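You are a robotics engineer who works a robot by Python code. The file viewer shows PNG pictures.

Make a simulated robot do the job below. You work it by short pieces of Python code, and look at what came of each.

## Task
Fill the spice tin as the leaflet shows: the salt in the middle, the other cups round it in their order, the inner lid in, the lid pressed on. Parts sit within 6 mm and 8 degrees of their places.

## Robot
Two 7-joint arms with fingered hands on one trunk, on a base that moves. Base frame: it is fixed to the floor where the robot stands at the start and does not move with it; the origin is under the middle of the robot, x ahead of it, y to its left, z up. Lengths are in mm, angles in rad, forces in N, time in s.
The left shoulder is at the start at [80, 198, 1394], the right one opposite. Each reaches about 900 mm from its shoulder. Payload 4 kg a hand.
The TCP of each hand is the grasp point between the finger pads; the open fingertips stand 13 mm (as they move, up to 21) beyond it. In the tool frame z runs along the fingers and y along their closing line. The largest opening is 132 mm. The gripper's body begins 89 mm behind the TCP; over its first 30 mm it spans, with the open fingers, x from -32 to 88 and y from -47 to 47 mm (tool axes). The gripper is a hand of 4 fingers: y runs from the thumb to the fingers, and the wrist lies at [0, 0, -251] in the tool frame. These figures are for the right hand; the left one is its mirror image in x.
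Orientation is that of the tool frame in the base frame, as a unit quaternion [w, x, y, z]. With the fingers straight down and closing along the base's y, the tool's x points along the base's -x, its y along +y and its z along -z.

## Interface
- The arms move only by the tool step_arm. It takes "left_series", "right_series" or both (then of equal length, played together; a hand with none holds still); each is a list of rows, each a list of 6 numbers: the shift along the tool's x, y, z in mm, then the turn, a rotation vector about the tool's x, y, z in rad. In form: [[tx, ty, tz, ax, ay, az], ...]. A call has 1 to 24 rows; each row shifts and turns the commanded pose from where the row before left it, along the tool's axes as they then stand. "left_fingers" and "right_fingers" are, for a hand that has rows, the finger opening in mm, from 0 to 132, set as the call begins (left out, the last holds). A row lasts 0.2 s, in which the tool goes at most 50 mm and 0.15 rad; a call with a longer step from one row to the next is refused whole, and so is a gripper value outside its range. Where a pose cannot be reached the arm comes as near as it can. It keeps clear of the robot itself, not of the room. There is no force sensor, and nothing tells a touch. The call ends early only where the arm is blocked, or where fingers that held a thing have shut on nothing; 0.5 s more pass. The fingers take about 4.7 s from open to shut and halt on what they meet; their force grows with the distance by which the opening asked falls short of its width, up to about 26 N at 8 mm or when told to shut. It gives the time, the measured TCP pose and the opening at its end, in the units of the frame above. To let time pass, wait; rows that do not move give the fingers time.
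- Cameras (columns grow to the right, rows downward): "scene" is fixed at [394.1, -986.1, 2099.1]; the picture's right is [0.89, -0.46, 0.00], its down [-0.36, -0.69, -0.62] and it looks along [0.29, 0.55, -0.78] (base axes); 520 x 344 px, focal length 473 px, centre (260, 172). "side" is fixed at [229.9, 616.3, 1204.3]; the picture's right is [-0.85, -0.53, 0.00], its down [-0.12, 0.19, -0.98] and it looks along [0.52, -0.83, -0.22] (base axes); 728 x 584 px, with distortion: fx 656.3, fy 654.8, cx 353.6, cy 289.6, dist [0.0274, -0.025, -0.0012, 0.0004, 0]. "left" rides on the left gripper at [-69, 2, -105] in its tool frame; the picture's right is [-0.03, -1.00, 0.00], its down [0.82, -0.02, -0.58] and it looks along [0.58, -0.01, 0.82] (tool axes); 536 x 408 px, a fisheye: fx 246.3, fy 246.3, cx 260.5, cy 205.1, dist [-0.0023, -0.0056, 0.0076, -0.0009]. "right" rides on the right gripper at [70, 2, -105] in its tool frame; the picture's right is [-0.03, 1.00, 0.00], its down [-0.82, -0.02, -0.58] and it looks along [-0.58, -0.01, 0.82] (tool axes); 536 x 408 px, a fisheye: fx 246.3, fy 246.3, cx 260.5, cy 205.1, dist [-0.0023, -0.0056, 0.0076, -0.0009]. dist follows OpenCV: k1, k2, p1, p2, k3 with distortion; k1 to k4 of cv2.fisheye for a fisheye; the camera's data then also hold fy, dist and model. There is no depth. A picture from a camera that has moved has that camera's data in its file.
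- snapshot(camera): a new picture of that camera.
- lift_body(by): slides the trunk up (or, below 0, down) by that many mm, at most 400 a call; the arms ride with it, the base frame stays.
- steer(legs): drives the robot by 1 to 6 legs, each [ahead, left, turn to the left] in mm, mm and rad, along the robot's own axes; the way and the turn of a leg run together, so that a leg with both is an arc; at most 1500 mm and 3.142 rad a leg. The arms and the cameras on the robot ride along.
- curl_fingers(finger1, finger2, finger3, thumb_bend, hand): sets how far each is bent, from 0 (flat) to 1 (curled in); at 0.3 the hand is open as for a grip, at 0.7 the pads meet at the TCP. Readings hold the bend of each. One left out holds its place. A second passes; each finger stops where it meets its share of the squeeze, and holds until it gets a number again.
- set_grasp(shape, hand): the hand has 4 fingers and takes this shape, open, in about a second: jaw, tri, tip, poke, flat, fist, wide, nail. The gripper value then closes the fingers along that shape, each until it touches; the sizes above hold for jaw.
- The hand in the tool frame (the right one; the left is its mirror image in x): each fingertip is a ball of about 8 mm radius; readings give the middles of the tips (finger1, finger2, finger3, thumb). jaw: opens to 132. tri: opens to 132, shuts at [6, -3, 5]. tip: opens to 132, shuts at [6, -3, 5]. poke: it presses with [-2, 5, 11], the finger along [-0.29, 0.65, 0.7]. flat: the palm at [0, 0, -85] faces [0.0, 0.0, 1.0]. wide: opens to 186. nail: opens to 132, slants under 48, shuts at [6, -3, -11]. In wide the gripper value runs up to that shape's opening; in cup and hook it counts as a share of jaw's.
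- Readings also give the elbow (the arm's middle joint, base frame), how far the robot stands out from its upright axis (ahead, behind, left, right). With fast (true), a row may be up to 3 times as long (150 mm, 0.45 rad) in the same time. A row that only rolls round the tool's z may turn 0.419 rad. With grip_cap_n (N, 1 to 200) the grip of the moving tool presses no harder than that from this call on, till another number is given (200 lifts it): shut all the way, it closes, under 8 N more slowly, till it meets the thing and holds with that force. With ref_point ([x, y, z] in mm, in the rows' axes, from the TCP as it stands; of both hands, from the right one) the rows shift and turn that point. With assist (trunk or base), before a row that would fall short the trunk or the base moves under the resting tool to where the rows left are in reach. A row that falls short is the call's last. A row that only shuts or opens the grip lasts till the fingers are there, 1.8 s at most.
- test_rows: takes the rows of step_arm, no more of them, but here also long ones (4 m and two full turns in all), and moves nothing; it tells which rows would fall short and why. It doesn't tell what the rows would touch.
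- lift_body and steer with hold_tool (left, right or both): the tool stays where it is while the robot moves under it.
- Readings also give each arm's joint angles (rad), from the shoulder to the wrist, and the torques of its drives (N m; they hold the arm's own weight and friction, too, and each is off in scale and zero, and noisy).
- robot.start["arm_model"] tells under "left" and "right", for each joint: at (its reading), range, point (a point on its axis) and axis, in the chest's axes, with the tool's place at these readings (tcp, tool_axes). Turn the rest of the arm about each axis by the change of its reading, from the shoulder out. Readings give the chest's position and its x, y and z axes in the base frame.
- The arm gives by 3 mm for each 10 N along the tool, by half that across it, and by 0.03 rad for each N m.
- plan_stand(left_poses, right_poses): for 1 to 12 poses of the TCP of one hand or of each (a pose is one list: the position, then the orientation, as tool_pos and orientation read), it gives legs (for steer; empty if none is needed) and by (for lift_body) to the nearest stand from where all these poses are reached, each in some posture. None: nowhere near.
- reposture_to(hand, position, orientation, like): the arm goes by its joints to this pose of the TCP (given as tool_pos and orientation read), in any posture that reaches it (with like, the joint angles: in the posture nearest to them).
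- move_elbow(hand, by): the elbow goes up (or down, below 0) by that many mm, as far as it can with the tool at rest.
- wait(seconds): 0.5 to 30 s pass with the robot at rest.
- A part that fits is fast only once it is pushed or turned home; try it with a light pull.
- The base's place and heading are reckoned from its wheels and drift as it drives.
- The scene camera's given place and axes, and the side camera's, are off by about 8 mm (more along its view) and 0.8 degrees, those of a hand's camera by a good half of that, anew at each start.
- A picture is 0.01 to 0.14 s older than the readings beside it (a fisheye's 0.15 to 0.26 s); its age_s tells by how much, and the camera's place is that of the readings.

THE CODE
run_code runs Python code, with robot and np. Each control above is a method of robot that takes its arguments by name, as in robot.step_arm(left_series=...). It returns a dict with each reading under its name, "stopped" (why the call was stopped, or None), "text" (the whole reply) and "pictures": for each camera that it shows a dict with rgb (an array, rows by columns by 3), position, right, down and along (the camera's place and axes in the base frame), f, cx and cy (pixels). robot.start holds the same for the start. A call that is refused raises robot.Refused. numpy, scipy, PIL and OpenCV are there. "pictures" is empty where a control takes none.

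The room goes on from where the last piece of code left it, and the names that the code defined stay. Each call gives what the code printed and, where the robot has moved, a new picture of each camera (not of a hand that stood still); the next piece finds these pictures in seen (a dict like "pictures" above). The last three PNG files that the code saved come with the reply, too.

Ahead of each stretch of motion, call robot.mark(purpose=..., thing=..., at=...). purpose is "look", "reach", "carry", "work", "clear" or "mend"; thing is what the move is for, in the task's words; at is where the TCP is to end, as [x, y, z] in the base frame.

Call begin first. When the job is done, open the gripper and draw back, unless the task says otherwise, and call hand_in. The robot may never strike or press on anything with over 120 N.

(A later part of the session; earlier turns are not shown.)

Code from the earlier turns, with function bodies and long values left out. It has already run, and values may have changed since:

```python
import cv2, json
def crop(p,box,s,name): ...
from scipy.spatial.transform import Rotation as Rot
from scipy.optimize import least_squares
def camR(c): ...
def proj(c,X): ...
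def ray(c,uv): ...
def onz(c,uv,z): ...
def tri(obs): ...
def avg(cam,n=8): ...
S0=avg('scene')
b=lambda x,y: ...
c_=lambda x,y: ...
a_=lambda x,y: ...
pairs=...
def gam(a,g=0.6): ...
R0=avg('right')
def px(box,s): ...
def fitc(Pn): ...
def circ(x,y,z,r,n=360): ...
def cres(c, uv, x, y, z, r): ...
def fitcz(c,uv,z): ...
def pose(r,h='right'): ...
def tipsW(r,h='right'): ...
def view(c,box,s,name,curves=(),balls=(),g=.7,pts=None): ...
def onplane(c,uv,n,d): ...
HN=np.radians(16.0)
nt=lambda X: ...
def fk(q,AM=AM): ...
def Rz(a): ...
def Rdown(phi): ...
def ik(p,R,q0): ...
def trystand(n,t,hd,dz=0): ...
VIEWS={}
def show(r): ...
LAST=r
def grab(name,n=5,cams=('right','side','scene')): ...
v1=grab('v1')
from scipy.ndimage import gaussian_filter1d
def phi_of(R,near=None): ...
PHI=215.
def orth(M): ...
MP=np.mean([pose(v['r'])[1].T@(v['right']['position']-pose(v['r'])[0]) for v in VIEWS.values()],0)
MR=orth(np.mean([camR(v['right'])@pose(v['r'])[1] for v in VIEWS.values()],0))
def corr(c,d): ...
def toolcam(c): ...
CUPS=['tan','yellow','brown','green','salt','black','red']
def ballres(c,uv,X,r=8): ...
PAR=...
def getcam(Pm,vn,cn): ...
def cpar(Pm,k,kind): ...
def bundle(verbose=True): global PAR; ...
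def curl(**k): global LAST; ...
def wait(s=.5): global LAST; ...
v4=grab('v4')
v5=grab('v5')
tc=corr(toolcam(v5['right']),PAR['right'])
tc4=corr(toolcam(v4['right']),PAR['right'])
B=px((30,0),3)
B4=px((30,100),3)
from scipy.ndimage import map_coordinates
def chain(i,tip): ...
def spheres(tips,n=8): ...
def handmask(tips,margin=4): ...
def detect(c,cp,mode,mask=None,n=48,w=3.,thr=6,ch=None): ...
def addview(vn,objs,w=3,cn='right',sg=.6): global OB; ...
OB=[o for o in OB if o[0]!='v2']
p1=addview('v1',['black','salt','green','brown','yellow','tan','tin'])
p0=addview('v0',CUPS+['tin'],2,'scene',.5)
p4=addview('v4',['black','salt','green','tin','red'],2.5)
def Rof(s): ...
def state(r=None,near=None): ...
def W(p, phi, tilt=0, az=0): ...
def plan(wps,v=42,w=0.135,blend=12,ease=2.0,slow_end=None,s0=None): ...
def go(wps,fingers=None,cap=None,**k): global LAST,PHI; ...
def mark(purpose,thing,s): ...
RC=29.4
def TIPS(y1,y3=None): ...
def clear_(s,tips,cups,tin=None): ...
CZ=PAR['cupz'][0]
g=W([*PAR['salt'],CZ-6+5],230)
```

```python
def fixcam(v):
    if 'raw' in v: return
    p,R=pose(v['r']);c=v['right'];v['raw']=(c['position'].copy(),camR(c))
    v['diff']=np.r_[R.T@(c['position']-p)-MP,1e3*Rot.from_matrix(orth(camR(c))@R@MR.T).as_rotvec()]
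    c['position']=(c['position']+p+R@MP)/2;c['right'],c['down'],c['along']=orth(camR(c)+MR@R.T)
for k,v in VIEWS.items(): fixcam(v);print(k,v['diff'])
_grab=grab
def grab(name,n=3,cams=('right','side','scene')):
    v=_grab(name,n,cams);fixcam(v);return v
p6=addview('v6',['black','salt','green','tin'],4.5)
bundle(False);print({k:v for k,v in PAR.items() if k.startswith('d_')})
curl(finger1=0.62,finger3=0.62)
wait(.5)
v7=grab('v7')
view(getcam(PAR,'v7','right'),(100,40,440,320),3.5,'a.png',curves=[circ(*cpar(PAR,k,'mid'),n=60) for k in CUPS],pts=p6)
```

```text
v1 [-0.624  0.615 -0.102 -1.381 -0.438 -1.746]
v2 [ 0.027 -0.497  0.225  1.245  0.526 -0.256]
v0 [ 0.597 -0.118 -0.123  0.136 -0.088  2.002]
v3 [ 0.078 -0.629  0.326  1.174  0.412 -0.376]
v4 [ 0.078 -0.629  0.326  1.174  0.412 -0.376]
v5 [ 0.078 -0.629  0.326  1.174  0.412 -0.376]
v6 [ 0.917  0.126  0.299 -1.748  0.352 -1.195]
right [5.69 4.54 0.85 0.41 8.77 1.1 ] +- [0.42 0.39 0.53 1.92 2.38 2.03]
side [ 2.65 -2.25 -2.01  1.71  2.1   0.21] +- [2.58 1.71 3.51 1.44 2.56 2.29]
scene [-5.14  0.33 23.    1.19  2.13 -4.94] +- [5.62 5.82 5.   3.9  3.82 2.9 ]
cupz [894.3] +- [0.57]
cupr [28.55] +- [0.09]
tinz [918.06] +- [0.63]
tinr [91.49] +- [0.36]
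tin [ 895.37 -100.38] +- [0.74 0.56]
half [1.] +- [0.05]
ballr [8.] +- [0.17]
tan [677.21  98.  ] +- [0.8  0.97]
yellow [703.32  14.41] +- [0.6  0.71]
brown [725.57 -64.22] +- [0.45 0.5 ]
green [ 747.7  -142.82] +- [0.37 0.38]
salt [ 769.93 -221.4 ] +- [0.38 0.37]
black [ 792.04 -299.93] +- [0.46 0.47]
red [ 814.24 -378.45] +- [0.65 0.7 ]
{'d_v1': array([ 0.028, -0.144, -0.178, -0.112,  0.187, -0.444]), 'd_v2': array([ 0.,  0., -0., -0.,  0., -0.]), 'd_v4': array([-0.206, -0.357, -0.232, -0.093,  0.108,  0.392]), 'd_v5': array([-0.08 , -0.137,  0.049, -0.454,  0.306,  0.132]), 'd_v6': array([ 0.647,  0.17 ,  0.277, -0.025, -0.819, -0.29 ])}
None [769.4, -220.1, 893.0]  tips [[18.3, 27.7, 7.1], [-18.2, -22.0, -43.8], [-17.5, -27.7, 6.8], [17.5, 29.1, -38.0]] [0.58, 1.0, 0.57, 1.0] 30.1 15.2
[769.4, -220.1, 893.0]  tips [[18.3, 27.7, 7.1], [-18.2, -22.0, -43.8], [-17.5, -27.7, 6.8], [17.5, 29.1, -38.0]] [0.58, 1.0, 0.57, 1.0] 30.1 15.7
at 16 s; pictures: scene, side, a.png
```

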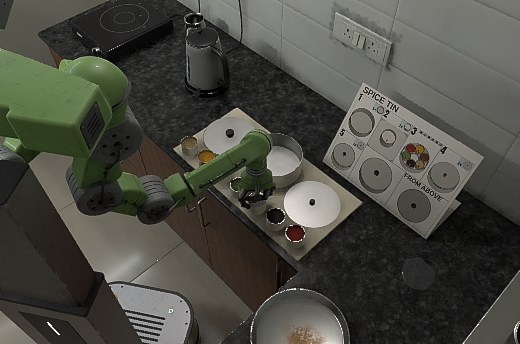

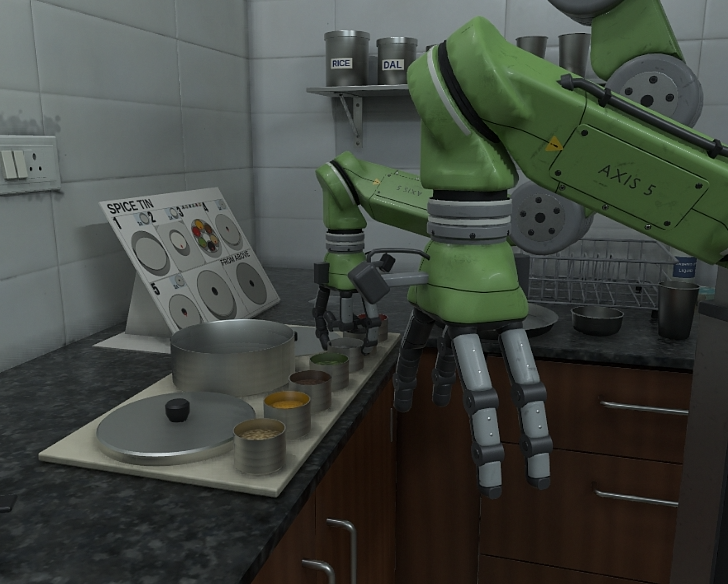

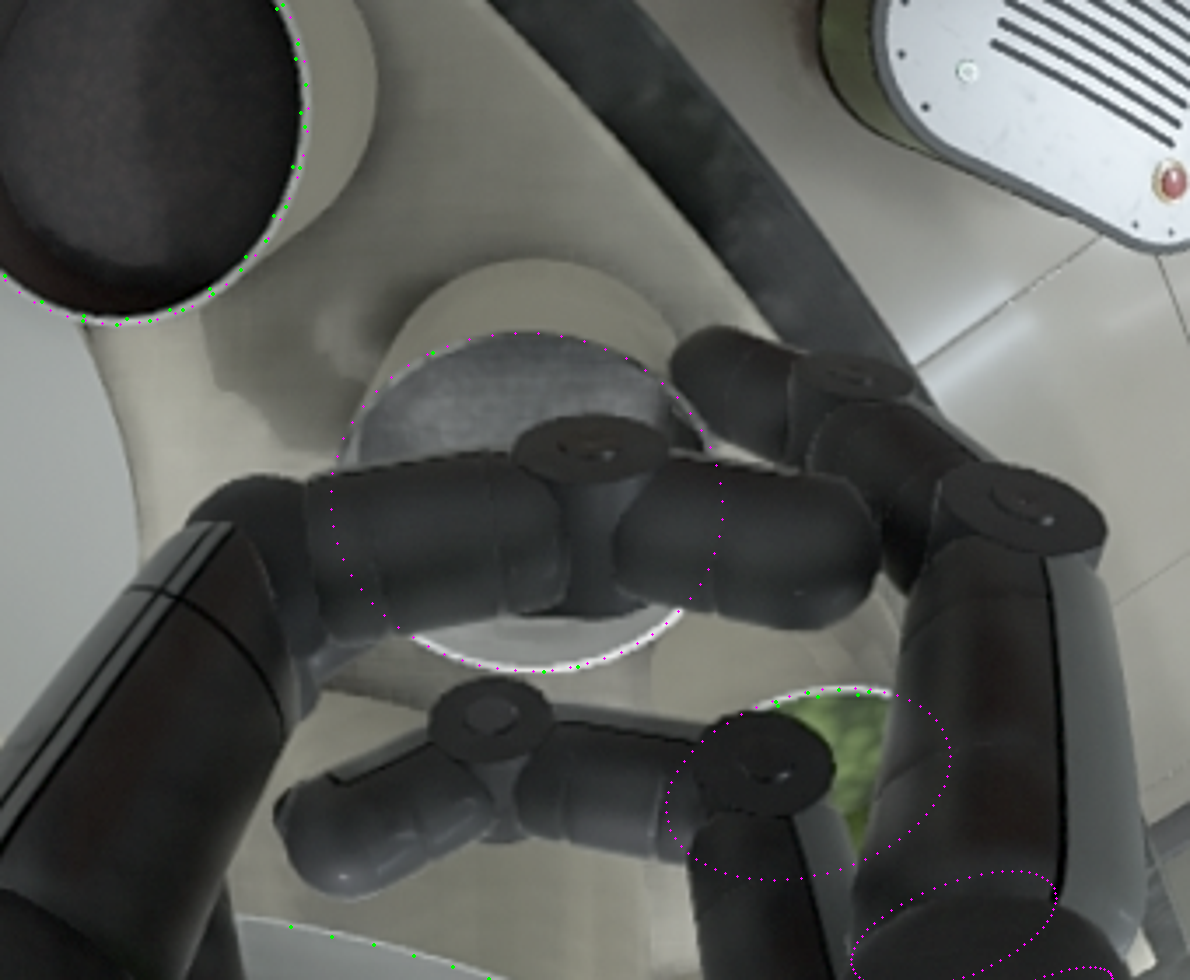

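```python
EST=g+0.0
def go(wps,fingers=None,cap=None,gain=.3,**k):
    global LAST,PHI,EST
    rows,Q=plan(wps,s0=EST,**k);assert len(rows)<=24,len(rows)
    t=robot.test_rows(right_series=rows)['text']
    assert t.startswith('every row'),t
    kw={}
    if fingers is not None: kw['right_fingers']=fingers
    if cap is not None: kw['grip_cap_n']=cap
    LAST=robot.step_arm(right_series=rows,**kw)
    s=state(near=wps[-1][3]);PHI=s[3];EST=wps[-1]+gain*(s-wps[-1])
    print(len(rows),'rows; stopped',LAST['stopped'],'state',s.round(1),'err',(s-wps[-1]).round(2),'q',LAST['right_joint angles'],'chest',LAST['chest position'])
    print(' tips',LAST['right_fingertips'],LAST['right_bend'])
    if LAST['stopped'] is not None: EST=s;raise RuntimeError(LAST['text'])
UP=lambda d:np.array([0,0,d,0,0,0.])
mark('carry','salt cup',[*PAR['tin'],895])
go([g+UP(20)],v=14)
wait(.5)
v8=grab('v8')
view(getcam(PAR,'v8','right'),(100,40,440,320),3,'a.png',curves=[circ(*PAR['salt'],CZ+20,28.5,n=60),circ(*PAR['salt'],CZ+20-42,29.3,n=60)])
cs=corr(v8['side'],PAR['side'])
view(cs,(300,290,400,380),9,'b.png',curves=[circ(*PAR['salt'],CZ+20,29.3,n=40),circ(*PAR['salt'],CZ+20-42,29.3,n=40)])
```

```text
4 rows; stopped None state [ 769.3 -220.5  913.3  230.3    0.1    0.1] err [-0.52  0.59  0.12  0.33  0.1   0.06] q [0.845, -0.473, 0.983, 1.325, 2.288, 2.321, -0.398] chest [227.7, -171.1, 1398.3]
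 tips [[18.3, 27.7, 7.1], [-18.2, -22.0, -43.8], [-17.5, -27.7, 6.8], [17.5, 29.1, -38.0]] [0.58, 1.0, 0.57, 1.0]
[769.1, -220.5, 913.5]  tips [[18.3, 27.7, 7.1], [-18.2, -22.0, -43.8], [-17.5, -27.7, 6.8], [17.5, 29.1, -38.0]] [0.58, 1.0, 0.57, 1.0] 30.3 17.5
at 17 s; pictures: scene, right, side, a.png, b.png
```

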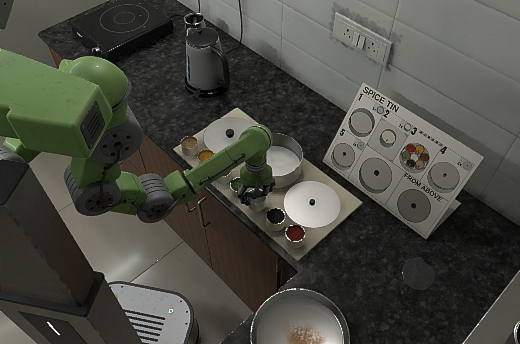

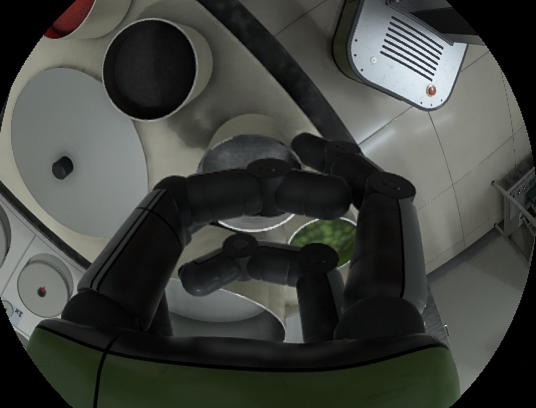

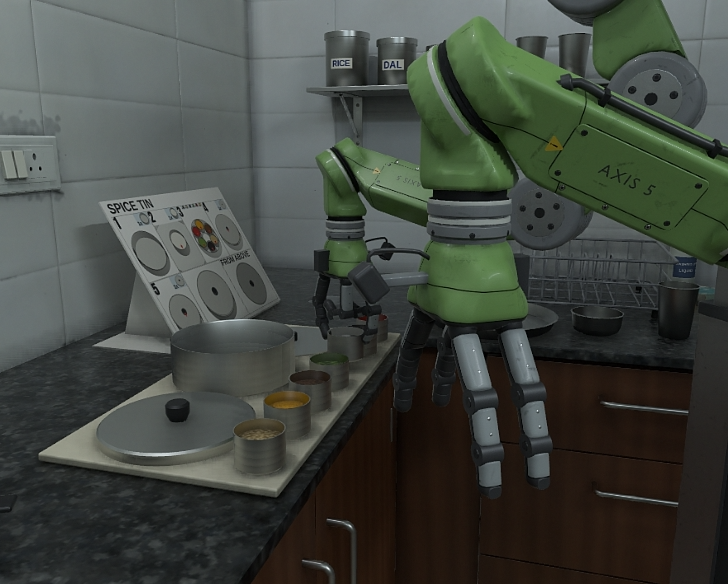

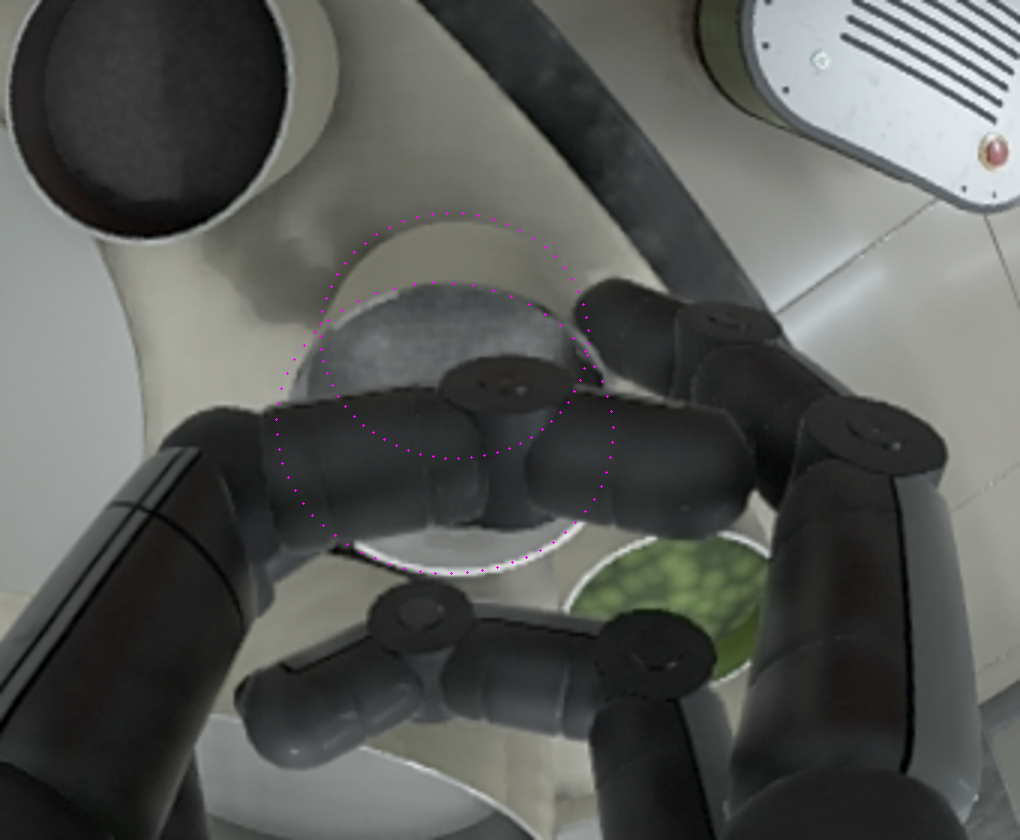

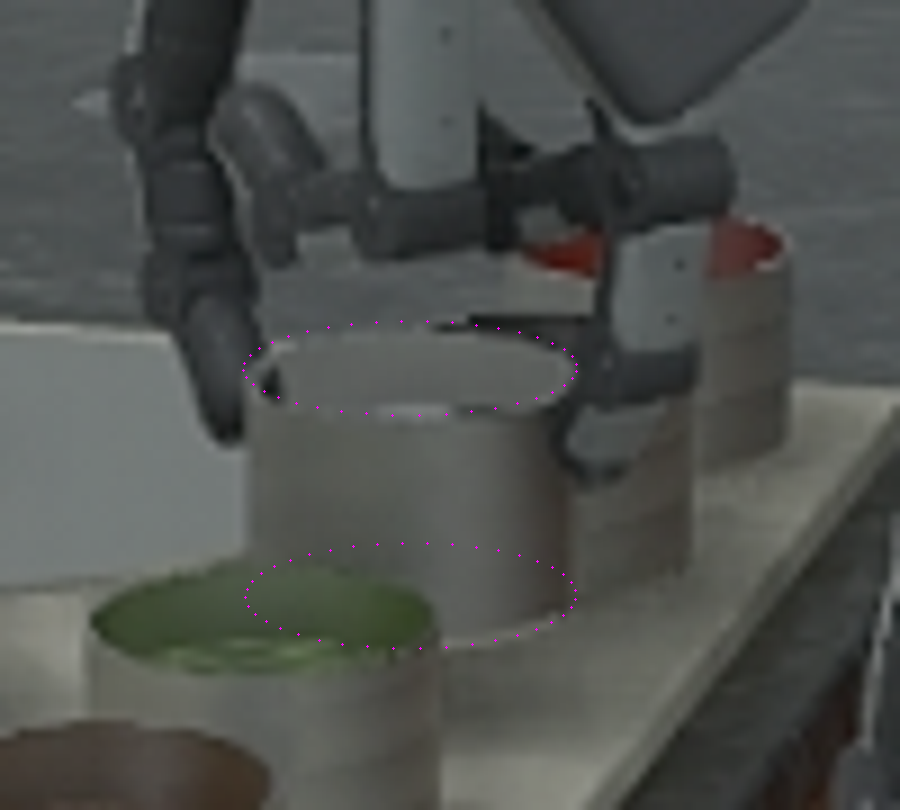

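```python
pl=W([*PAR['tin'],g[2]+2],250)
go([W([g[0],g[1],978],232),W([*PAR['tin'],978],248),pl+UP(22)],v=36,blend=12,slow_end=9)
wait(.5)
v9=grab('v9')
p9=addview('v9',['black','green','brown','tin'],4)
bundle(False)
view(getcam(PAR,'v9','right'),(0,0,536,360),2.4,'a.png',curves=[circ(*cpar(PAR,'tin','mid'),n=60)],pts=p9)
```

```text
11 rows; stopped None state [894.3 -98.7 915.  250.1  -0.2   0.3] err [-1.07  1.68 -2.18  0.11 -0.23  0.25] q [0.602, 0.157, 0.709, 0.881, 2.379, 2.176, -0.41] chest [226.8, -171.9, 1398.2]
 tips [[18.3, 27.7, 7.1], [-18.2, -22.0, -43.8], [-17.5, -27.7, 6.8], [17.5, 29.1, -38.0]] [0.58, 1.0, 0.57, 1.0]
[894.5, -99.2, 914.9]  tips [[18.3, 27.7, 7.1], [-18.2, -22.0, -43.8], [-17.5, -27.7, 6.8], [17.5, 29.1, -38.0]] [0.58, 1.0, 0.57, 1.0] 30.3 20.6
right [ 5.53  4.73  0.58 -0.62  7.18  1.54] +- [0.35 0.35 0.51 1.6  1.84 1.73]
side [ 3.34 -0.56 -4.1   0.26  2.7  -2.56] +- [2.31 1.43 2.91 1.2  2.29 1.69]
scene [-5.47 -0.92 17.92  1.85  1.76 -4.34] +- [5.15 5.76 4.29 3.85 3.44 2.71]
cupz [893.95] +- [0.55]
cupr [28.64] +- [0.07]
tinz [918.23] +- [0.55]
tinr [92.07] +- [0.28]
tin [ 895.7  -100.47] +- [0.47 0.45]
half [1.01] +- [0.04]
ballr [7.97] +- [0.17]
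tan [676.93  99.04] +- [0.69 0.83]
yellow [703.19  15.19] +- [0.5  0.61]
brown [725.54 -63.7 ] +- [0.38 0.45]
green [ 747.9  -142.45] +- [0.32 0.36]
salt [ 770.2 -221.3] +- [0.36 0.36]
black [ 792.45 -300.06] +- [0.44 0.42]
red [ 814.77 -378.83] +- [0.62 0.6 ]
at 21 s; pictures: scene, right, side, a.png
```

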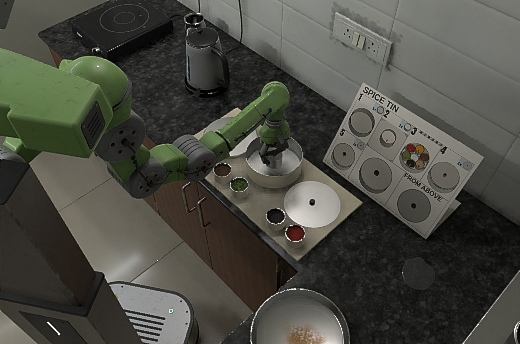

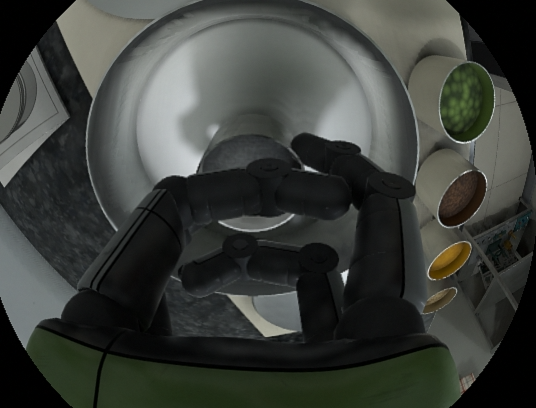

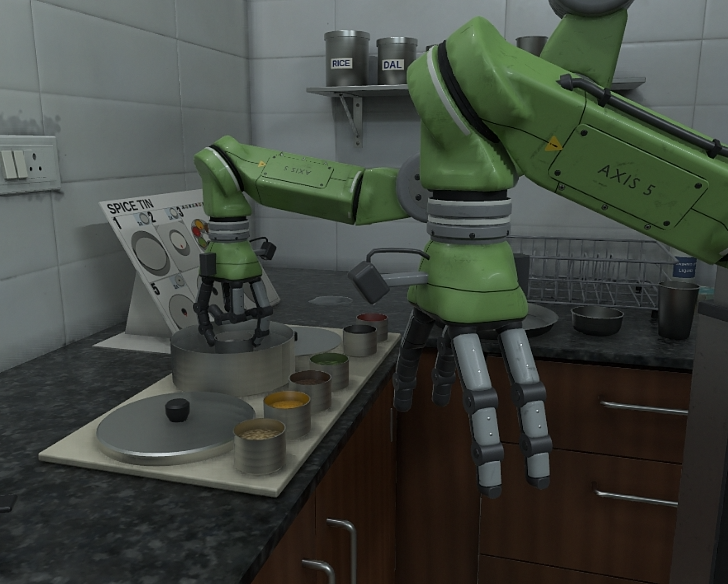

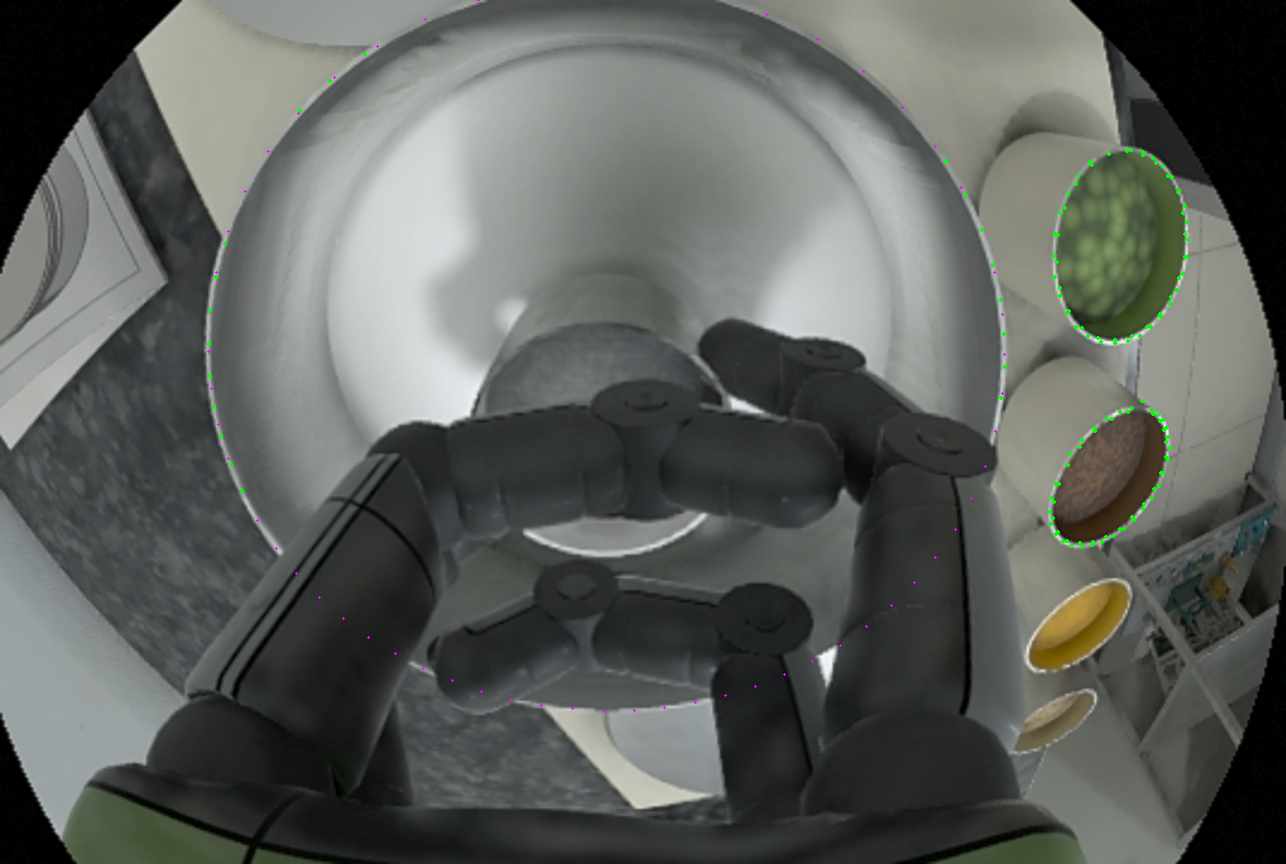

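```python
p9=addview('v9',['yellow','tan','green','brown','tin'],3)
c=getcam(PAR,'v9','right');m=handmask(LAST['right_fingertips'],1)
uv=detect(c,cpar(PAR,'tin','out'),'up',m,n=120,thr=25);uv=uv[(uv[:,1]>280)|(uv[:,1]<110)];OB.append(('v9','right','tin','out',uv,.8))
bundle(False);print(PAR['d_v9'])
def vstate(vn):
    c=getcam(PAR,vn,'right');t=corr(toolcam(R0),PAR['right']);R=camR(c).T@camR(t);p=c['position']-R@t['position']
    q=Rot.from_matrix(R).as_quat();return state({'right_tool_pos':p,'right_orientation':[q[3],*q[:3]]})
def fitcup(vn,x0,zfix=None,w=4,salt=False,margin=.5):
    c=getcam(PAR,vn,'right');m=handmask(VIEWS[vn]['r']['right_fingertips'],margin);x=np.array(x0,float);r=PAR['cupr'][0];h=PAR['half'][0]
    for ww in(w,2.):
        u1=detect(c,(*x,r),'mid',m,n=72,w=ww,thr=5);u2=np.zeros((0,2)) if salt else detect(c,(*x,r-h),'up',m,n=72,w=ww,thr=12)
        f=lambda p:np.r_[cres(c,u1,*p,r) if len(u1) else [],cres(c,u2,*p,r-h) if len(u2) else [],(p[2]-(zfix or x0[2]))*(30 if zfix else .5)]
        s=least_squares(f,x,loss='soft_l1',f_scale=.4);x=s.x
    print('  cup',x.round(2),len(u1),len(u2),'mad %.2f'%np.median(abs(s.fun)))
    return x,np.vstack([u1,u2])
s=vstate('v9');print(s,state())
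x,u=fitcup('v9',s[:3]+[0,0,1],salt=True)
for vn in('v6','v7','v8'):
    s_=vstate(vn);x_,_=fitcup(vn,s_[:3]+[0,0,1],salt=True);print(Rof(s_).T@(x_-s_[:3]))
print(Rof(s).T@(x-s[:3]))
c=getcam(PAR,'v9','right')
uf=px((0,0),2.4)([(328,300),(345,200),(400,120),(490,66),(620,44),(740,72),(830,140),(880,220),(892,310),(350,410)])
print('floor',least_squares(lambda p:cres(c,uf,*p),[*PAR['tin'],855,90]).x,least_squares(lambda p:cres(c,uf,*PAR['tin'],*p),[855,90]).x)
view(c,(180,100,340,250),6,'a.png',curves=[circ(*x,28.6,n=60)],pts=u)
```

```text
right [ 5.54  4.74  0.54 -0.56  7.21  1.72] +- [0.35 0.35 0.52 1.5  1.84 1.74]
side [ 3.07 -0.26 -3.59  0.02  2.45 -2.36] +- [2.19 1.43 2.9  1.19 2.18 1.7 ]
scene [-4.72 -1.25 17.99  2.11  2.26 -4.71] +- [5.07 5.76 4.23 3.85 3.39 2.67]
cupz [893.94] +- [0.55]
cupr [28.63] +- [0.07]
tinz [918.14] +- [0.55]
tinr [92.03] +- [0.27]
tin [ 895.69 -100.59] +- [0.47 0.44]
half [0.98] +- [0.04]
ballr [7.97] +- [0.17]
tan [676.84  99.05] +- [0.66 0.81]
yellow [703.19  15.28] +- [0.49 0.6 ]
brown [725.5  -63.66] +- [0.38 0.44]
green [ 747.91 -142.49] +- [0.32 0.36]
salt [ 770.18 -221.34] +- [0.36 0.36]
black [ 792.42 -300.1 ] +- [0.44 0.42]
red [ 814.73 -378.87] +- [0.62 0.59]
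[ 0.276 -0.06  -0.611 -0.79  -1.747  1.288]
[ 894.693 -100.211  915.736  250.213   -0.149    0.132] [894.5   -99.2   914.9   250.112  -0.078   0.084]
  cup [ 894.86 -102.08  917.83] 18 0 mad 0.10
  cup [ 769.68 -221.45  893.89] 25 0 mad 0.14
[ 0.139  0.023 -1.418]
  cup [ 769.52 -220.97  893.63] 23 0 mad 0.15
[-0.169  0.191 -0.546]
  cup [ 768.87 -220.02  912.74] 18 0 mad 0.06
[-0.131  0.058 -0.05 ]
[ 1.862 -0.284 -2.086]
floor [909.577 -38.2   690.271 180.176] [856.645  90.464]
at 21 s; pictures: a.png
```

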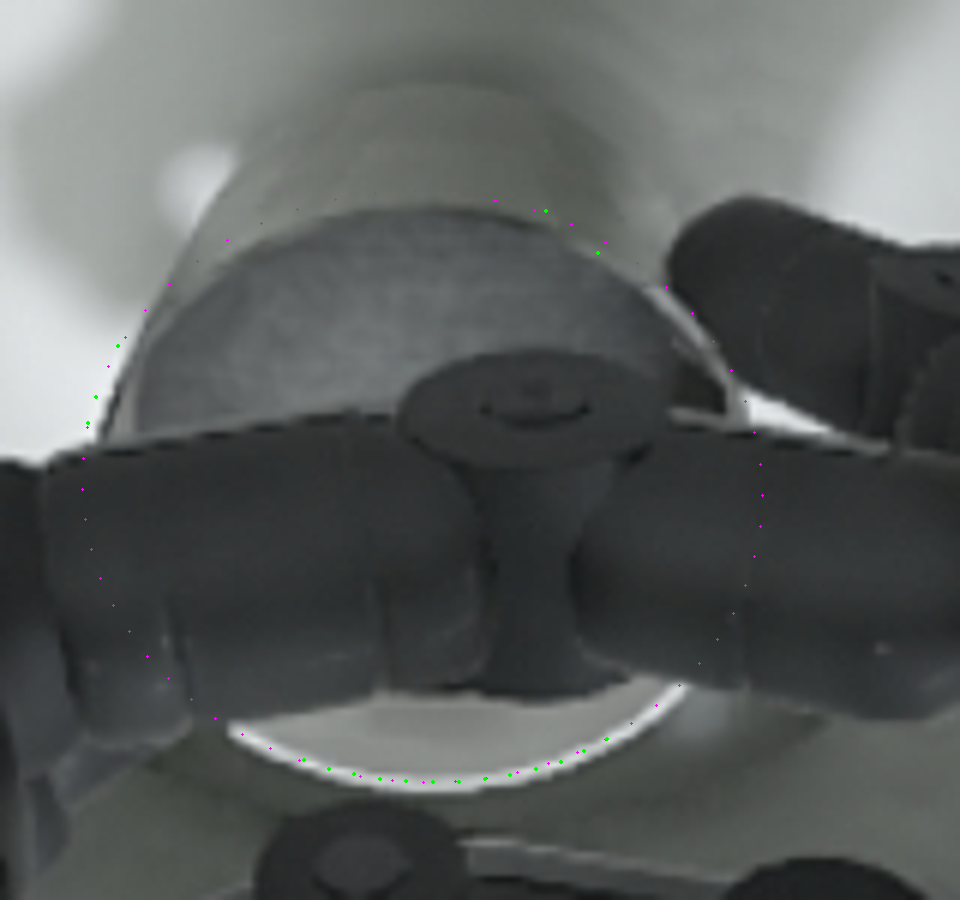

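```python
EST=vstate('v9')
pl=W([*PAR['tin'],895.3],250)
go([pl],v=10,slow_end=3)
wait(.5)
v10=grab('v10')
def locate(vn,objs,w=4):
    """refine this view's pose from known rims only"""
    PAR.setdefault('d_'+vn,np.zeros(6))
    for ww in (w,2.2):
        pts=addview(vn,objs,ww);ob=[o for o in OB if o[0]==vn and o[1]=='right']
        def f(d):
            Pm=dict(PAR);Pm['d_'+vn]=d;c=getcam(Pm,vn,'right')
            return np.concatenate([cres(c,o[4],*cpar(PAR,o[2],o[3]))/o[5] for o in ob]+[d/[.5,.5,.5,1.5,1.5,1.5]])
        s=least_squares(f,PAR['d_'+vn],loss='soft_l1');PAR['d_'+vn]=s.x
    print('  d',s.x.round(2),[(o[2],len(o[4])) for o in ob],'mad %.2f'%np.median(abs(s.fun)*.6),'vstate',vstate(vn).round(2))
    return pts
p=locate('v10',['tin','green','brown','yellow'])
view(v10['right'],(180,100,340,250),6,'a.png',pts=u)
```

```text
5 rows; stopped None state [ 897.5 -100.6  896.3  250.     0.3    0.2] err [ 1.81 -0.01  1.    0.03  0.33  0.15] q [0.609, 0.178, 0.648, 0.874, 2.431, 2.098, -0.372] chest [226.5, -172.2, 1398.2]
 tips [[18.3, 27.7, 7.1], [-18.2, -22.0, -43.8], [-17.5, -27.7, 6.8], [17.5, 29.1, -38.0]] [0.58, 1.0, 0.57, 1.0]
[897.3, -100.8, 896.3]  tips [[18.3, 27.7, 7.1], [-18.2, -22.0, -43.8], [-17.5, -27.7, 6.8], [17.5, 29.1, -38.0]] [0.58, 1.0, 0.57, 1.0] 30.3 22.2
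  d [ 0.46 -0.49 -0.21 -1.03 -0.96  0.95] [('tin', 26), ('green', 27), ('green', 21), ('brown', 30), ('brown', 24), ('yellow', 20), ('yellow', 15)] mad 0.10 vstate [ 896.41 -101.45  896.37  250.14    0.23    0.15]
at 22 s; pictures: scene, right, side, a.png
```

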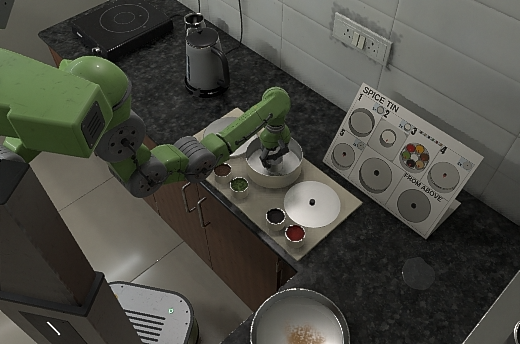

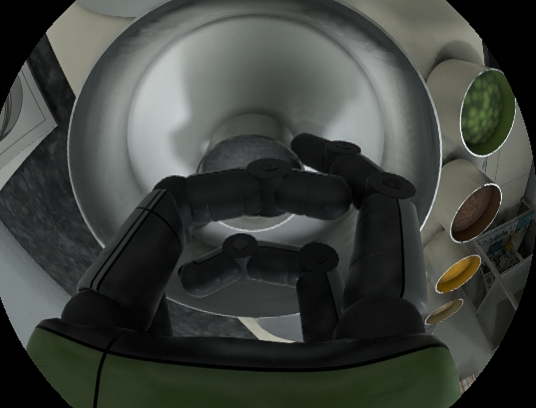

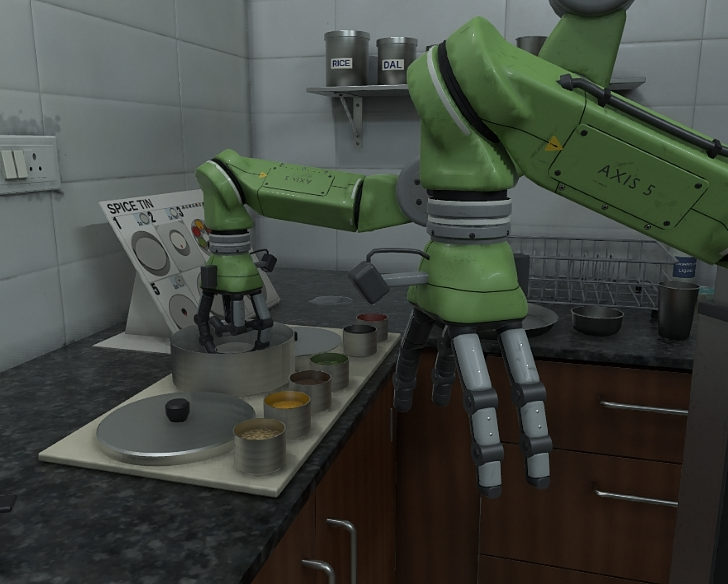

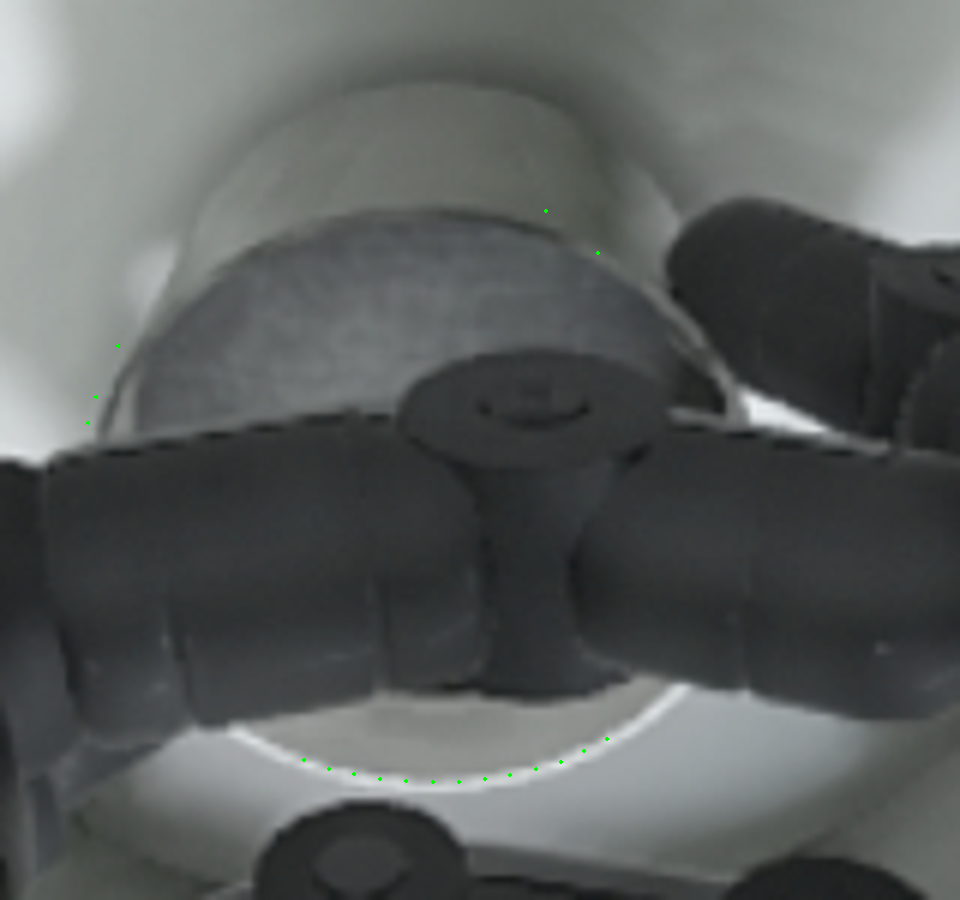

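```python
print(v9['r']['right_joint torques'],v10['r']['right_joint torques'])
EST=vstate('v10')
go([pl+UP(.2)],v=3)
print(LAST['right_joint torques'])
mark('clear','salt cup',pl+UP(50))
curl(finger1=0.5,finger3=0.5)
v11=grab('v11')
p=locate('v11',['tin','green','brown','yellow'])
x,u=fitcup('v11',[*PAR['tin'],896.2],zfix=896.2,salt=True,w=2.5)
view(getcam(PAR,'v11','right'),(180,100,340,250),6,'a.png',pts=u,curves=[circ(*PAR['tin'],896.2,28.6,n=60)])
```

```text
[-0.29, 14.79, 12.05, 6.23, 0.03, -0.02, 0.11] [-0.12, 13.84, 11.33, 5.8, -0.04, 0.04, 0.08]
2 rows; stopped None state [ 894.9 -100.9  895.3  249.5   -0.    -0.5] err [-0.79 -0.31 -0.2  -0.46 -0.02 -0.49] q [0.606, 0.169, 0.649, 0.883, 2.426, 2.094, -0.358] chest [227.2, -171.9, 1397.5]
 tips [[18.3, 27.7, 7.1], [-18.2, -22.0, -43.8], [-17.5, -27.7, 6.8], [17.5, 29.1, -38.0]] [0.58, 1.0, 0.57, 1.0]
[-0.14, 13.14, 10.38, 5.51, 0.11, 0.0, 0.16]
None [895.9, -100.6, 895.6]  tips [[17.6, 41.3, 4.9], [-18.2, -22.0, -43.8], [-18.1, -41.3, 4.5], [17.5, 29.1, -38.0]] [0.5, 1.0, 0.5, 1.0] 30.3 24.0
  d [ 0.07 -0.28  0.11 -0.59 -3.44 -0.73] [('tin', 25), ('green', 25), ('green', 20), ('brown', 32), ('brown', 24), ('yellow', 19), ('yellow', 15)] mad 0.11 vstate [ 895.22 -101.03  895.09  249.65   -0.01   -0.19]
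  cup [ 895.46 -100.39  896.2 ] 16 0 mad 0.19
at 24 s; pictures: scene, side, a.png
```

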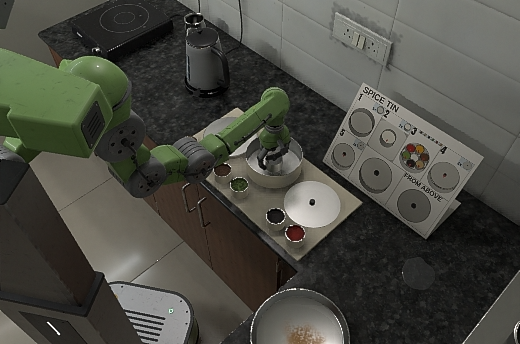

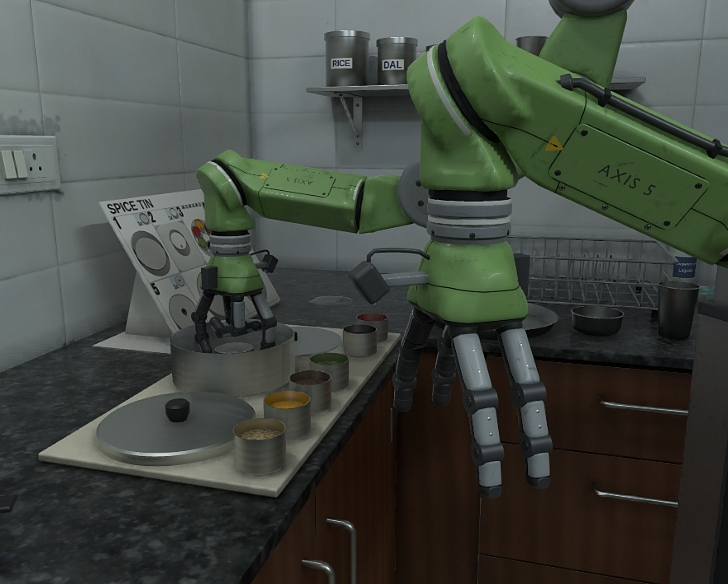

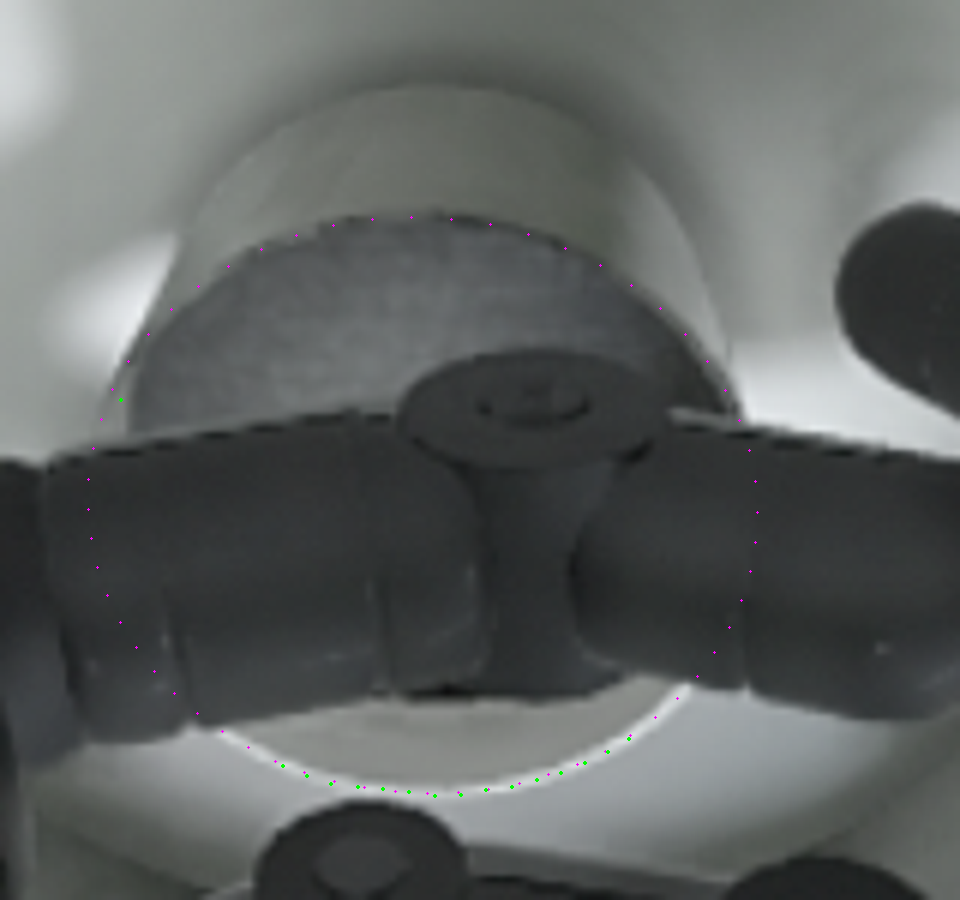

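```python
PAR['floor']=np.array([2.7]);PAR['salt_in']=np.array([895.5,-100.7]);ZI=896.7
def uv_(az): a=np.radians(az)+HN;return np.array([np.cos(a),np.sin(a),0])
def slot(rho,rr=60.4): return np.r_[PAR['tin'],ZI]+rr*uv_(rho)
def grasp(c,phi,tilt,side,off=0,d=5.5):
    """c: rim centre. side=+1: the hand leans toward azimuth phi+29 (camera side), -1: away. off: pinch line shifted against the lean."""
    az=phi+29+(0 if side>0 else 180);s=W([0,0,0],phi,tilt,az)
    s[:3]=np.array(c)-[0,0,d]-off*uv_(az)-Rof(s)@[0,0,5];return s
def touch(s,c):
    from scipy.optimize import brentq
    R=Rof(s);return [brentq(lambda y:np.hypot(*((s[:3]+R@[18*k,y*k,5])-c)[:2])-RC-8,12,60) for k in(1,-1)]
c0=slot(0)
for name,nb in(('one',{'ccw':slot(60)}),('two',{'ccw':slot(61),'cw':slot(-61)})):
  for tilt in(0,10,15,20,25):
    for off in((0,2) if name=='one' else (3,5,7)):
        best=[]
        for dl in range(-30,12,2):
            s=grasp(c0,151+dl,tilt,1,off);y=touch(s,c0);o1=clear_(s,TIPS(y[0]+1.5,y[1]+1.5),dict(nb,salt=slot(0,0)));o2=clear_(s,TIPS(y[0]-3,y[1]-3),dict(nb,salt=slot(0,0)))
            best.append((min(min(o1.values()),min(o2.values())),dl,o1,o2,np.round(y,1)))
        print(name,tilt,off,max(best,key=lambda t:t[0]))
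```

```text
one 0 0 (-3.6, -2, {'ccw': -2.2, 'salt': 27.9, 'tin': -3.6}, {'ccw': -2.7, 'salt': 27.9, 'tin': -1.3}, array([32.8, 32.8]))
one 0 2 (-3.3, 2, {'ccw': -3.0, 'salt': 28.5, 'tin': -2.8}, {'ccw': -3.3, 'salt': 28.5, 'tin': -0.5}, array([32.7, 32.7]))
one 10 0 (-2.2, -6, {'ccw': -0.2, 'salt': 22.5, 'tin': -2.2}, {'ccw': -1.1, 'salt': 22.5, 'tin': 0.3}, array([32.8, 32.8]))
one 10 2 (-1.8, -2, {'ccw': -1.1, 'salt': 22.8, 'tin': -1.1}, {'ccw': -1.8, 'salt': 22.8, 'tin': 1.2}, array([32.7, 32.7]))
one 15 0 (-1.6, -8, {'ccw': 0.8, 'salt': 19.8, 'tin': -1.6}, {'ccw': -0.5, 'salt': 19.8, 'tin': 0.9}, array([32.8, 32.8]))
one 15 2 (-1.1, -4, {'ccw': -0.2, 'salt': 19.9, 'tin': -0.6}, {'ccw': -1.1, 'salt': 19.9, 'tin': 1.9}, array([32.7, 32.7]))
one 20 0 (-1.1, -8, {'ccw': 0.2, 'salt': 16.9, 'tin': 0.0}, {'ccw': -1.1, 'salt': 16.9, 'tin': 2.6}, array([32.8, 32.8]))
one 20 2 (-0.5, -6, {'ccw': 0.6, 'salt': 17.0, 'tin': -0.1}, {'ccw': -0.5, 'salt': 17.0, 'tin': 2.5}, array([32.7, 32.7]))
one 25 0 (-0.4, -10, {'ccw': 0.9, 'salt': 14.0, 'tin': 0.3}, {'ccw': -0.4, 'salt': 14.0, 'tin': 2.9}, array([32.8, 32.8]))
one 25 2 (0.1, -8, {'ccw': 1.4, 'salt': 14.0, 'tin': 0.2}, {'ccw': 0.1, 'salt': 14.0, 'tin': 2.9}, array([32.7, 32.7]))
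two 0 3 (-2.6, 4, {'ccw': -2.4, 'cw': -1.6, 'salt': 28.8, 'tin': -2.3}, {'ccw': -2.6, 'cw': 0.7, 'salt': 28.8, 'tin': -0.0}, array([32.6, 32.7]))
two 0 5 (-2.6, 6, {'ccw': -2.0, 'cw': 1.6, 'salt': 29.6, 'tin': -2.6}, {'ccw': -2.1, 'cw': 3.8, 'salt': 29.6, 'tin': -0.4}, array([32.4, 32.4]))
two 0 7 (-2.9, 8, {'ccw': -1.6, 'cw': 5.1, 'salt': 30.5, 'tin': -2.9}, {'ccw': -1.6, 'cw': 7.1, 'salt': 30.5, 'tin': -1.0}, array([32.1, 32. ]))
two 10 3 (-3.5, 4, {'ccw': -3.3, 'cw': -3.2, 'salt': 23.0, 'tin': 2.0}, {'ccw': -3.5, 'cw': -0.9, 'salt': 23.0, 'tin': 4.2}, array([32.6, 32.7]))
two 10 5 (-1.8, 4, {'ccw': -1.5, 'cw': -1.4, 'salt': 23.5, 'tin': 0.5}, {'ccw': -1.8, 'cw': 0.8, 'salt': 23.5, 'tin': 2.7}, array([32.4, 32.4]))
two 10 7 (-1.0, 4, {'ccw': 0.3, 'cw': 0.4, 'salt': 24.1, 'tin': -1.0}, {'ccw': -0.1, 'cw': 2.5, 'salt': 24.1, 'tin': 1.2}, array([32.1, 32. ]))
two 15 3 (-4.1, 4, {'ccw': -3.8, 'cw': -4.1, 'salt': 20.0, 'tin': 3.9}, {'ccw': -4.0, 'cw': -1.8, 'salt': 20.0, 'tin': 6.3}, array([32.6, 32.7]))
two 15 5 (-2.4, 4, {'ccw': -2.0, 'cw': -2.3, 'salt': 20.4, 'tin': 2.4}, {'ccw': -2.4, 'cw': -0.2, 'salt': 20.4, 'tin': 4.8}, array([32.4, 32.4]))
two 15 7 (-0.7, 4, {'ccw': -0.2, 'cw': -0.6, 'salt': 20.8, 'tin': 1.0}, {'ccw': -0.7, 'cw': 1.4, 'salt': 20.8, 'tin': 3.3}, array([32.1, 32. ]))
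two 20 3 (-4.9, 4, {'ccw': -4.2, 'cw': -4.9, 'salt': 17.0, 'tin': 5.8}, {'ccw': -4.6, 'cw': -2.7, 'salt': 17.0, 'tin': 7.9}, array([32.6, 32.7]))
two 20 5 (-3.3, 4, {'ccw': -2.5, 'cw': -3.3, 'salt': 17.2, 'tin': 4.3}, {'ccw': -3.0, 'cw': -1.2, 'salt': 17.2, 'tin': 6.2}, array([32.4, 32.4]))
two 20 7 (-1.6, 4, {'ccw': -0.9, 'cw': -1.6, 'salt': 17.4, 'tin': 2.9}, {'ccw': -1.3, 'cw': 0.4, 'salt': 17.4, 'tin': 4.5}, array([32.1, 32. ]))
two 25 3 (-5.8, 4, {'ccw': -4.7, 'cw': -5.8, 'salt': 14.0, 'tin': 7.3}, {'ccw': -5.1, 'cw': -3.6, 'salt': 14.0, 'tin': 7.9}, array([32.6, 32.7]))
two 25 5 (-4.3, 4, {'ccw': -3.1, 'cw': -4.3, 'salt': 14.0, 'tin': 5.8}, {'ccw': -3.5, 'cw': -2.3, 'salt': 14.0, 'tin': 6.2}, array([32.4, 32.4]))
two 25 7 (-2.8, 4, {'ccw': -1.5, 'cw': -2.8, 'salt': 14.0, 'tin': 4.2}, {'ccw': -1.9, 'cw': -0.8, 'salt': 14.0, 'tin': 4.5}, array([32.1, 32. ]))
at 24 s; pictures: none, as the robot has not moved
```

```python
def evalg(nb,tilt,off,dl,d,beta=0):
    s=grasp(c0,151+dl,tilt,1,off,d)
    if beta:
        pc=s[:3]+Rof(s)@[0,0,5];s[4:]+=W([0,0,0],0,beta,-90+dl)[4:];s[:3]=pc-Rof(s)@[0,0,5]-[0,0,37*abs(np.sin(np.radians(beta)))]
    y=touch(s,c0);o1=clear_(s,TIPS(y[0]+1,y[1]+1),nb);o2=clear_(s,TIPS(y[0]-3,y[1]-3),nb)
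    return min(min(o1.values()),min(o2.values())),(tilt,off,dl),o1,o2
for name,nb,offs in(('ccw',{'ccw':slot(60)},(0,)),('cw',{'cw':slot(-60)},(0,)),('two61',{'ccw':slot(61),'cw':slot(-61)},(4,6,8)),('two63',{'ccw':slot(63),'cw':slot(-63)},(4,6,8))):
  for d in(2,3.5,5):
    for off in offs:
      for beta in ((0,5) if name=='ccw' else (0,)):
        print(name,'d',d,'beta',beta,max([evalg(nb,t,off,dl,d,beta) for t in(0,5,10,15,20,25) for dl in range(-16,26,2)],key=lambda t:t[0]))
```

```text
ccw d 2 beta 0 (0.6, (25, 0, -10), {'ccw': 1.8, 'tin': 0.7}, {'ccw': 0.6, 'tin': 3.2})
ccw d 2 beta 5 (1.3, (25, 0, -12), {'ccw': 2.6, 'tin': 1.4}, {'ccw': 1.3, 'tin': 4.0})
ccw d 3.5 beta 0 (0.2, (25, 0, -10), {'ccw': 1.3, 'tin': 0.7}, {'ccw': 0.2, 'tin': 3.0})
ccw d 3.5 beta 5 (0.9, (25, 0, -12), {'ccw': 2.1, 'tin': 1.4}, {'ccw': 0.9, 'tin': 4.0})
ccw d 5 beta 0 (-0.3, (25, 0, -10), {'ccw': 0.9, 'tin': 0.7}, {'ccw': -0.3, 'tin': 3.0})
ccw d 5 beta 5 (0.4, (25, 0, -12), {'ccw': 1.7, 'tin': 1.4}, {'ccw': 0.4, 'tin': 4.0})
cw d 2 beta 0 (2.0, (15, 0, 16), {'cw': 2.1, 'tin': 2.0}, {'cw': 3.6, 'tin': 3.1})
cw d 3.5 beta 0 (1.5, (20, 0, 18), {'cw': 1.5, 'tin': 1.6}, {'cw': 2.8, 'tin': 2.8})
cw d 5 beta 0 (0.7, (5, 0, 14), {'cw': 1.0, 'tin': 0.7}, {'cw': 2.6, 'tin': 1.6})
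two61 d 2 beta 0 (-1.1, (5, 4, 2), {'ccw': -0.3, 'cw': -0.8, 'tin': -1.1}, {'ccw': -0.5, 'cw': 1.5, 'tin': 1.0})
two61 d 2 beta 0 (-0.2, (15, 6, 2), {'ccw': 0.9, 'cw': -0.2, 'tin': 0.9}, {'ccw': 0.6, 'cw': 1.9, 'tin': 3.2})
two61 d 2 beta 0 (0.7, (15, 8, 4), {'ccw': 1.4, 'cw': 2.7, 'tin': 0.7}, {'ccw': 1.1, 'cw': 4.6, 'tin': 3.0})
two61 d 3.5 beta 0 (-1.5, (5, 4, 2), {'ccw': -0.4, 'cw': -1.5, 'tin': -1.5}, {'ccw': -0.7, 'cw': 0.7, 'tin': 0.7})
two61 d 3.5 beta 0 (-0.6, (10, 6, 4), {'ccw': -0.3, 'cw': 0.8, 'tin': 0.2}, {'ccw': -0.6, 'cw': 2.8, 'tin': 2.3})
two61 d 3.5 beta 0 (0.7, (15, 8, 4), {'ccw': 1.0, 'cw': 1.7, 'tin': 0.7}, {'ccw': 0.7, 'cw': 3.6, 'tin': 2.8})
two61 d 5 beta 0 (-2.1, (5, 4, 4), {'ccw': -1.9, 'cw': -1.0, 'tin': -0.5}, {'ccw': -2.1, 'cw': 1.1, 'tin': 1.4})
two61 d 5 beta 0 (-0.8, (10, 6, 4), {'ccw': -0.6, 'cw': 0.0, 'tin': 0.0}, {'ccw': -0.8, 'cw': 2.0, 'tin': 2.1})
two61 d 5 beta 0 (0.3, (15, 8, 4), {'ccw': 0.7, 'cw': 0.9, 'tin': 0.5}, {'ccw': 0.3, 'cw': 2.7, 'tin': 2.7})
two63 d 2 beta 0 (0.4, (10, 4, 2), {'ccw': 1.5, 'cw': 0.4, 'tin': 0.6}, {'ccw': 1.3, 'cw': 2.6, 'tin': 2.8})
two63 d 2 beta 0 (1.5, (15, 6, 4), {'ccw': 1.7, 'cw': 2.5, 'tin': 2.2}, {'ccw': 1.5, 'cw': 4.5, 'tin': 4.5})
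two63 d 2 beta 0 (2.4, (20, 8, 4), {'ccw': 3.0, 'cw': 3.3, 'tin': 2.4}, {'ccw': 2.7, 'cw': 5.1, 'tin': 3.6})
two63 d 3.5 beta 0 (-0.2, (10, 4, 4), {'ccw': -0.0, 'cw': 0.7, 'tin': 1.7}, {'ccw': -0.2, 'cw': 2.8, 'tin': 3.8})
two63 d 3.5 beta 0 (1.1, (15, 6, 4), {'ccw': 1.3, 'cw': 1.6, 'tin': 2.1}, {'ccw': 1.1, 'cw': 3.5, 'tin': 4.2})
two63 d 3.5 beta 0 (2.2, (20, 8, 4), {'ccw': 2.6, 'cw': 2.2, 'tin': 2.4}, {'ccw': 2.2, 'cw': 4.0, 'tin': 3.6})
two63 d 5 beta 0 (-0.5, (5, 4, 4), {'ccw': 0.1, 'cw': 0.8, 'tin': -0.5}, {'ccw': -0.0, 'cw': 2.8, 'tin': 1.4})
two63 d 5 beta 0 (0.6, (15, 6, 4), {'ccw': 1.0, 'cw': 0.7, 'tin': 2.0}, {'ccw': 0.6, 'cw': 2.5, 'tin': 4.1})
two63 d 5 beta 0 (1.3, (20, 8, 4), {'ccw': 2.1, 'cw': 1.3, 'tin': 2.4}, {'ccw': 1.7, 'cw': 3.0, 'tin': 3.6})
at 24 s; pictures: none, as the robot has not moved
```

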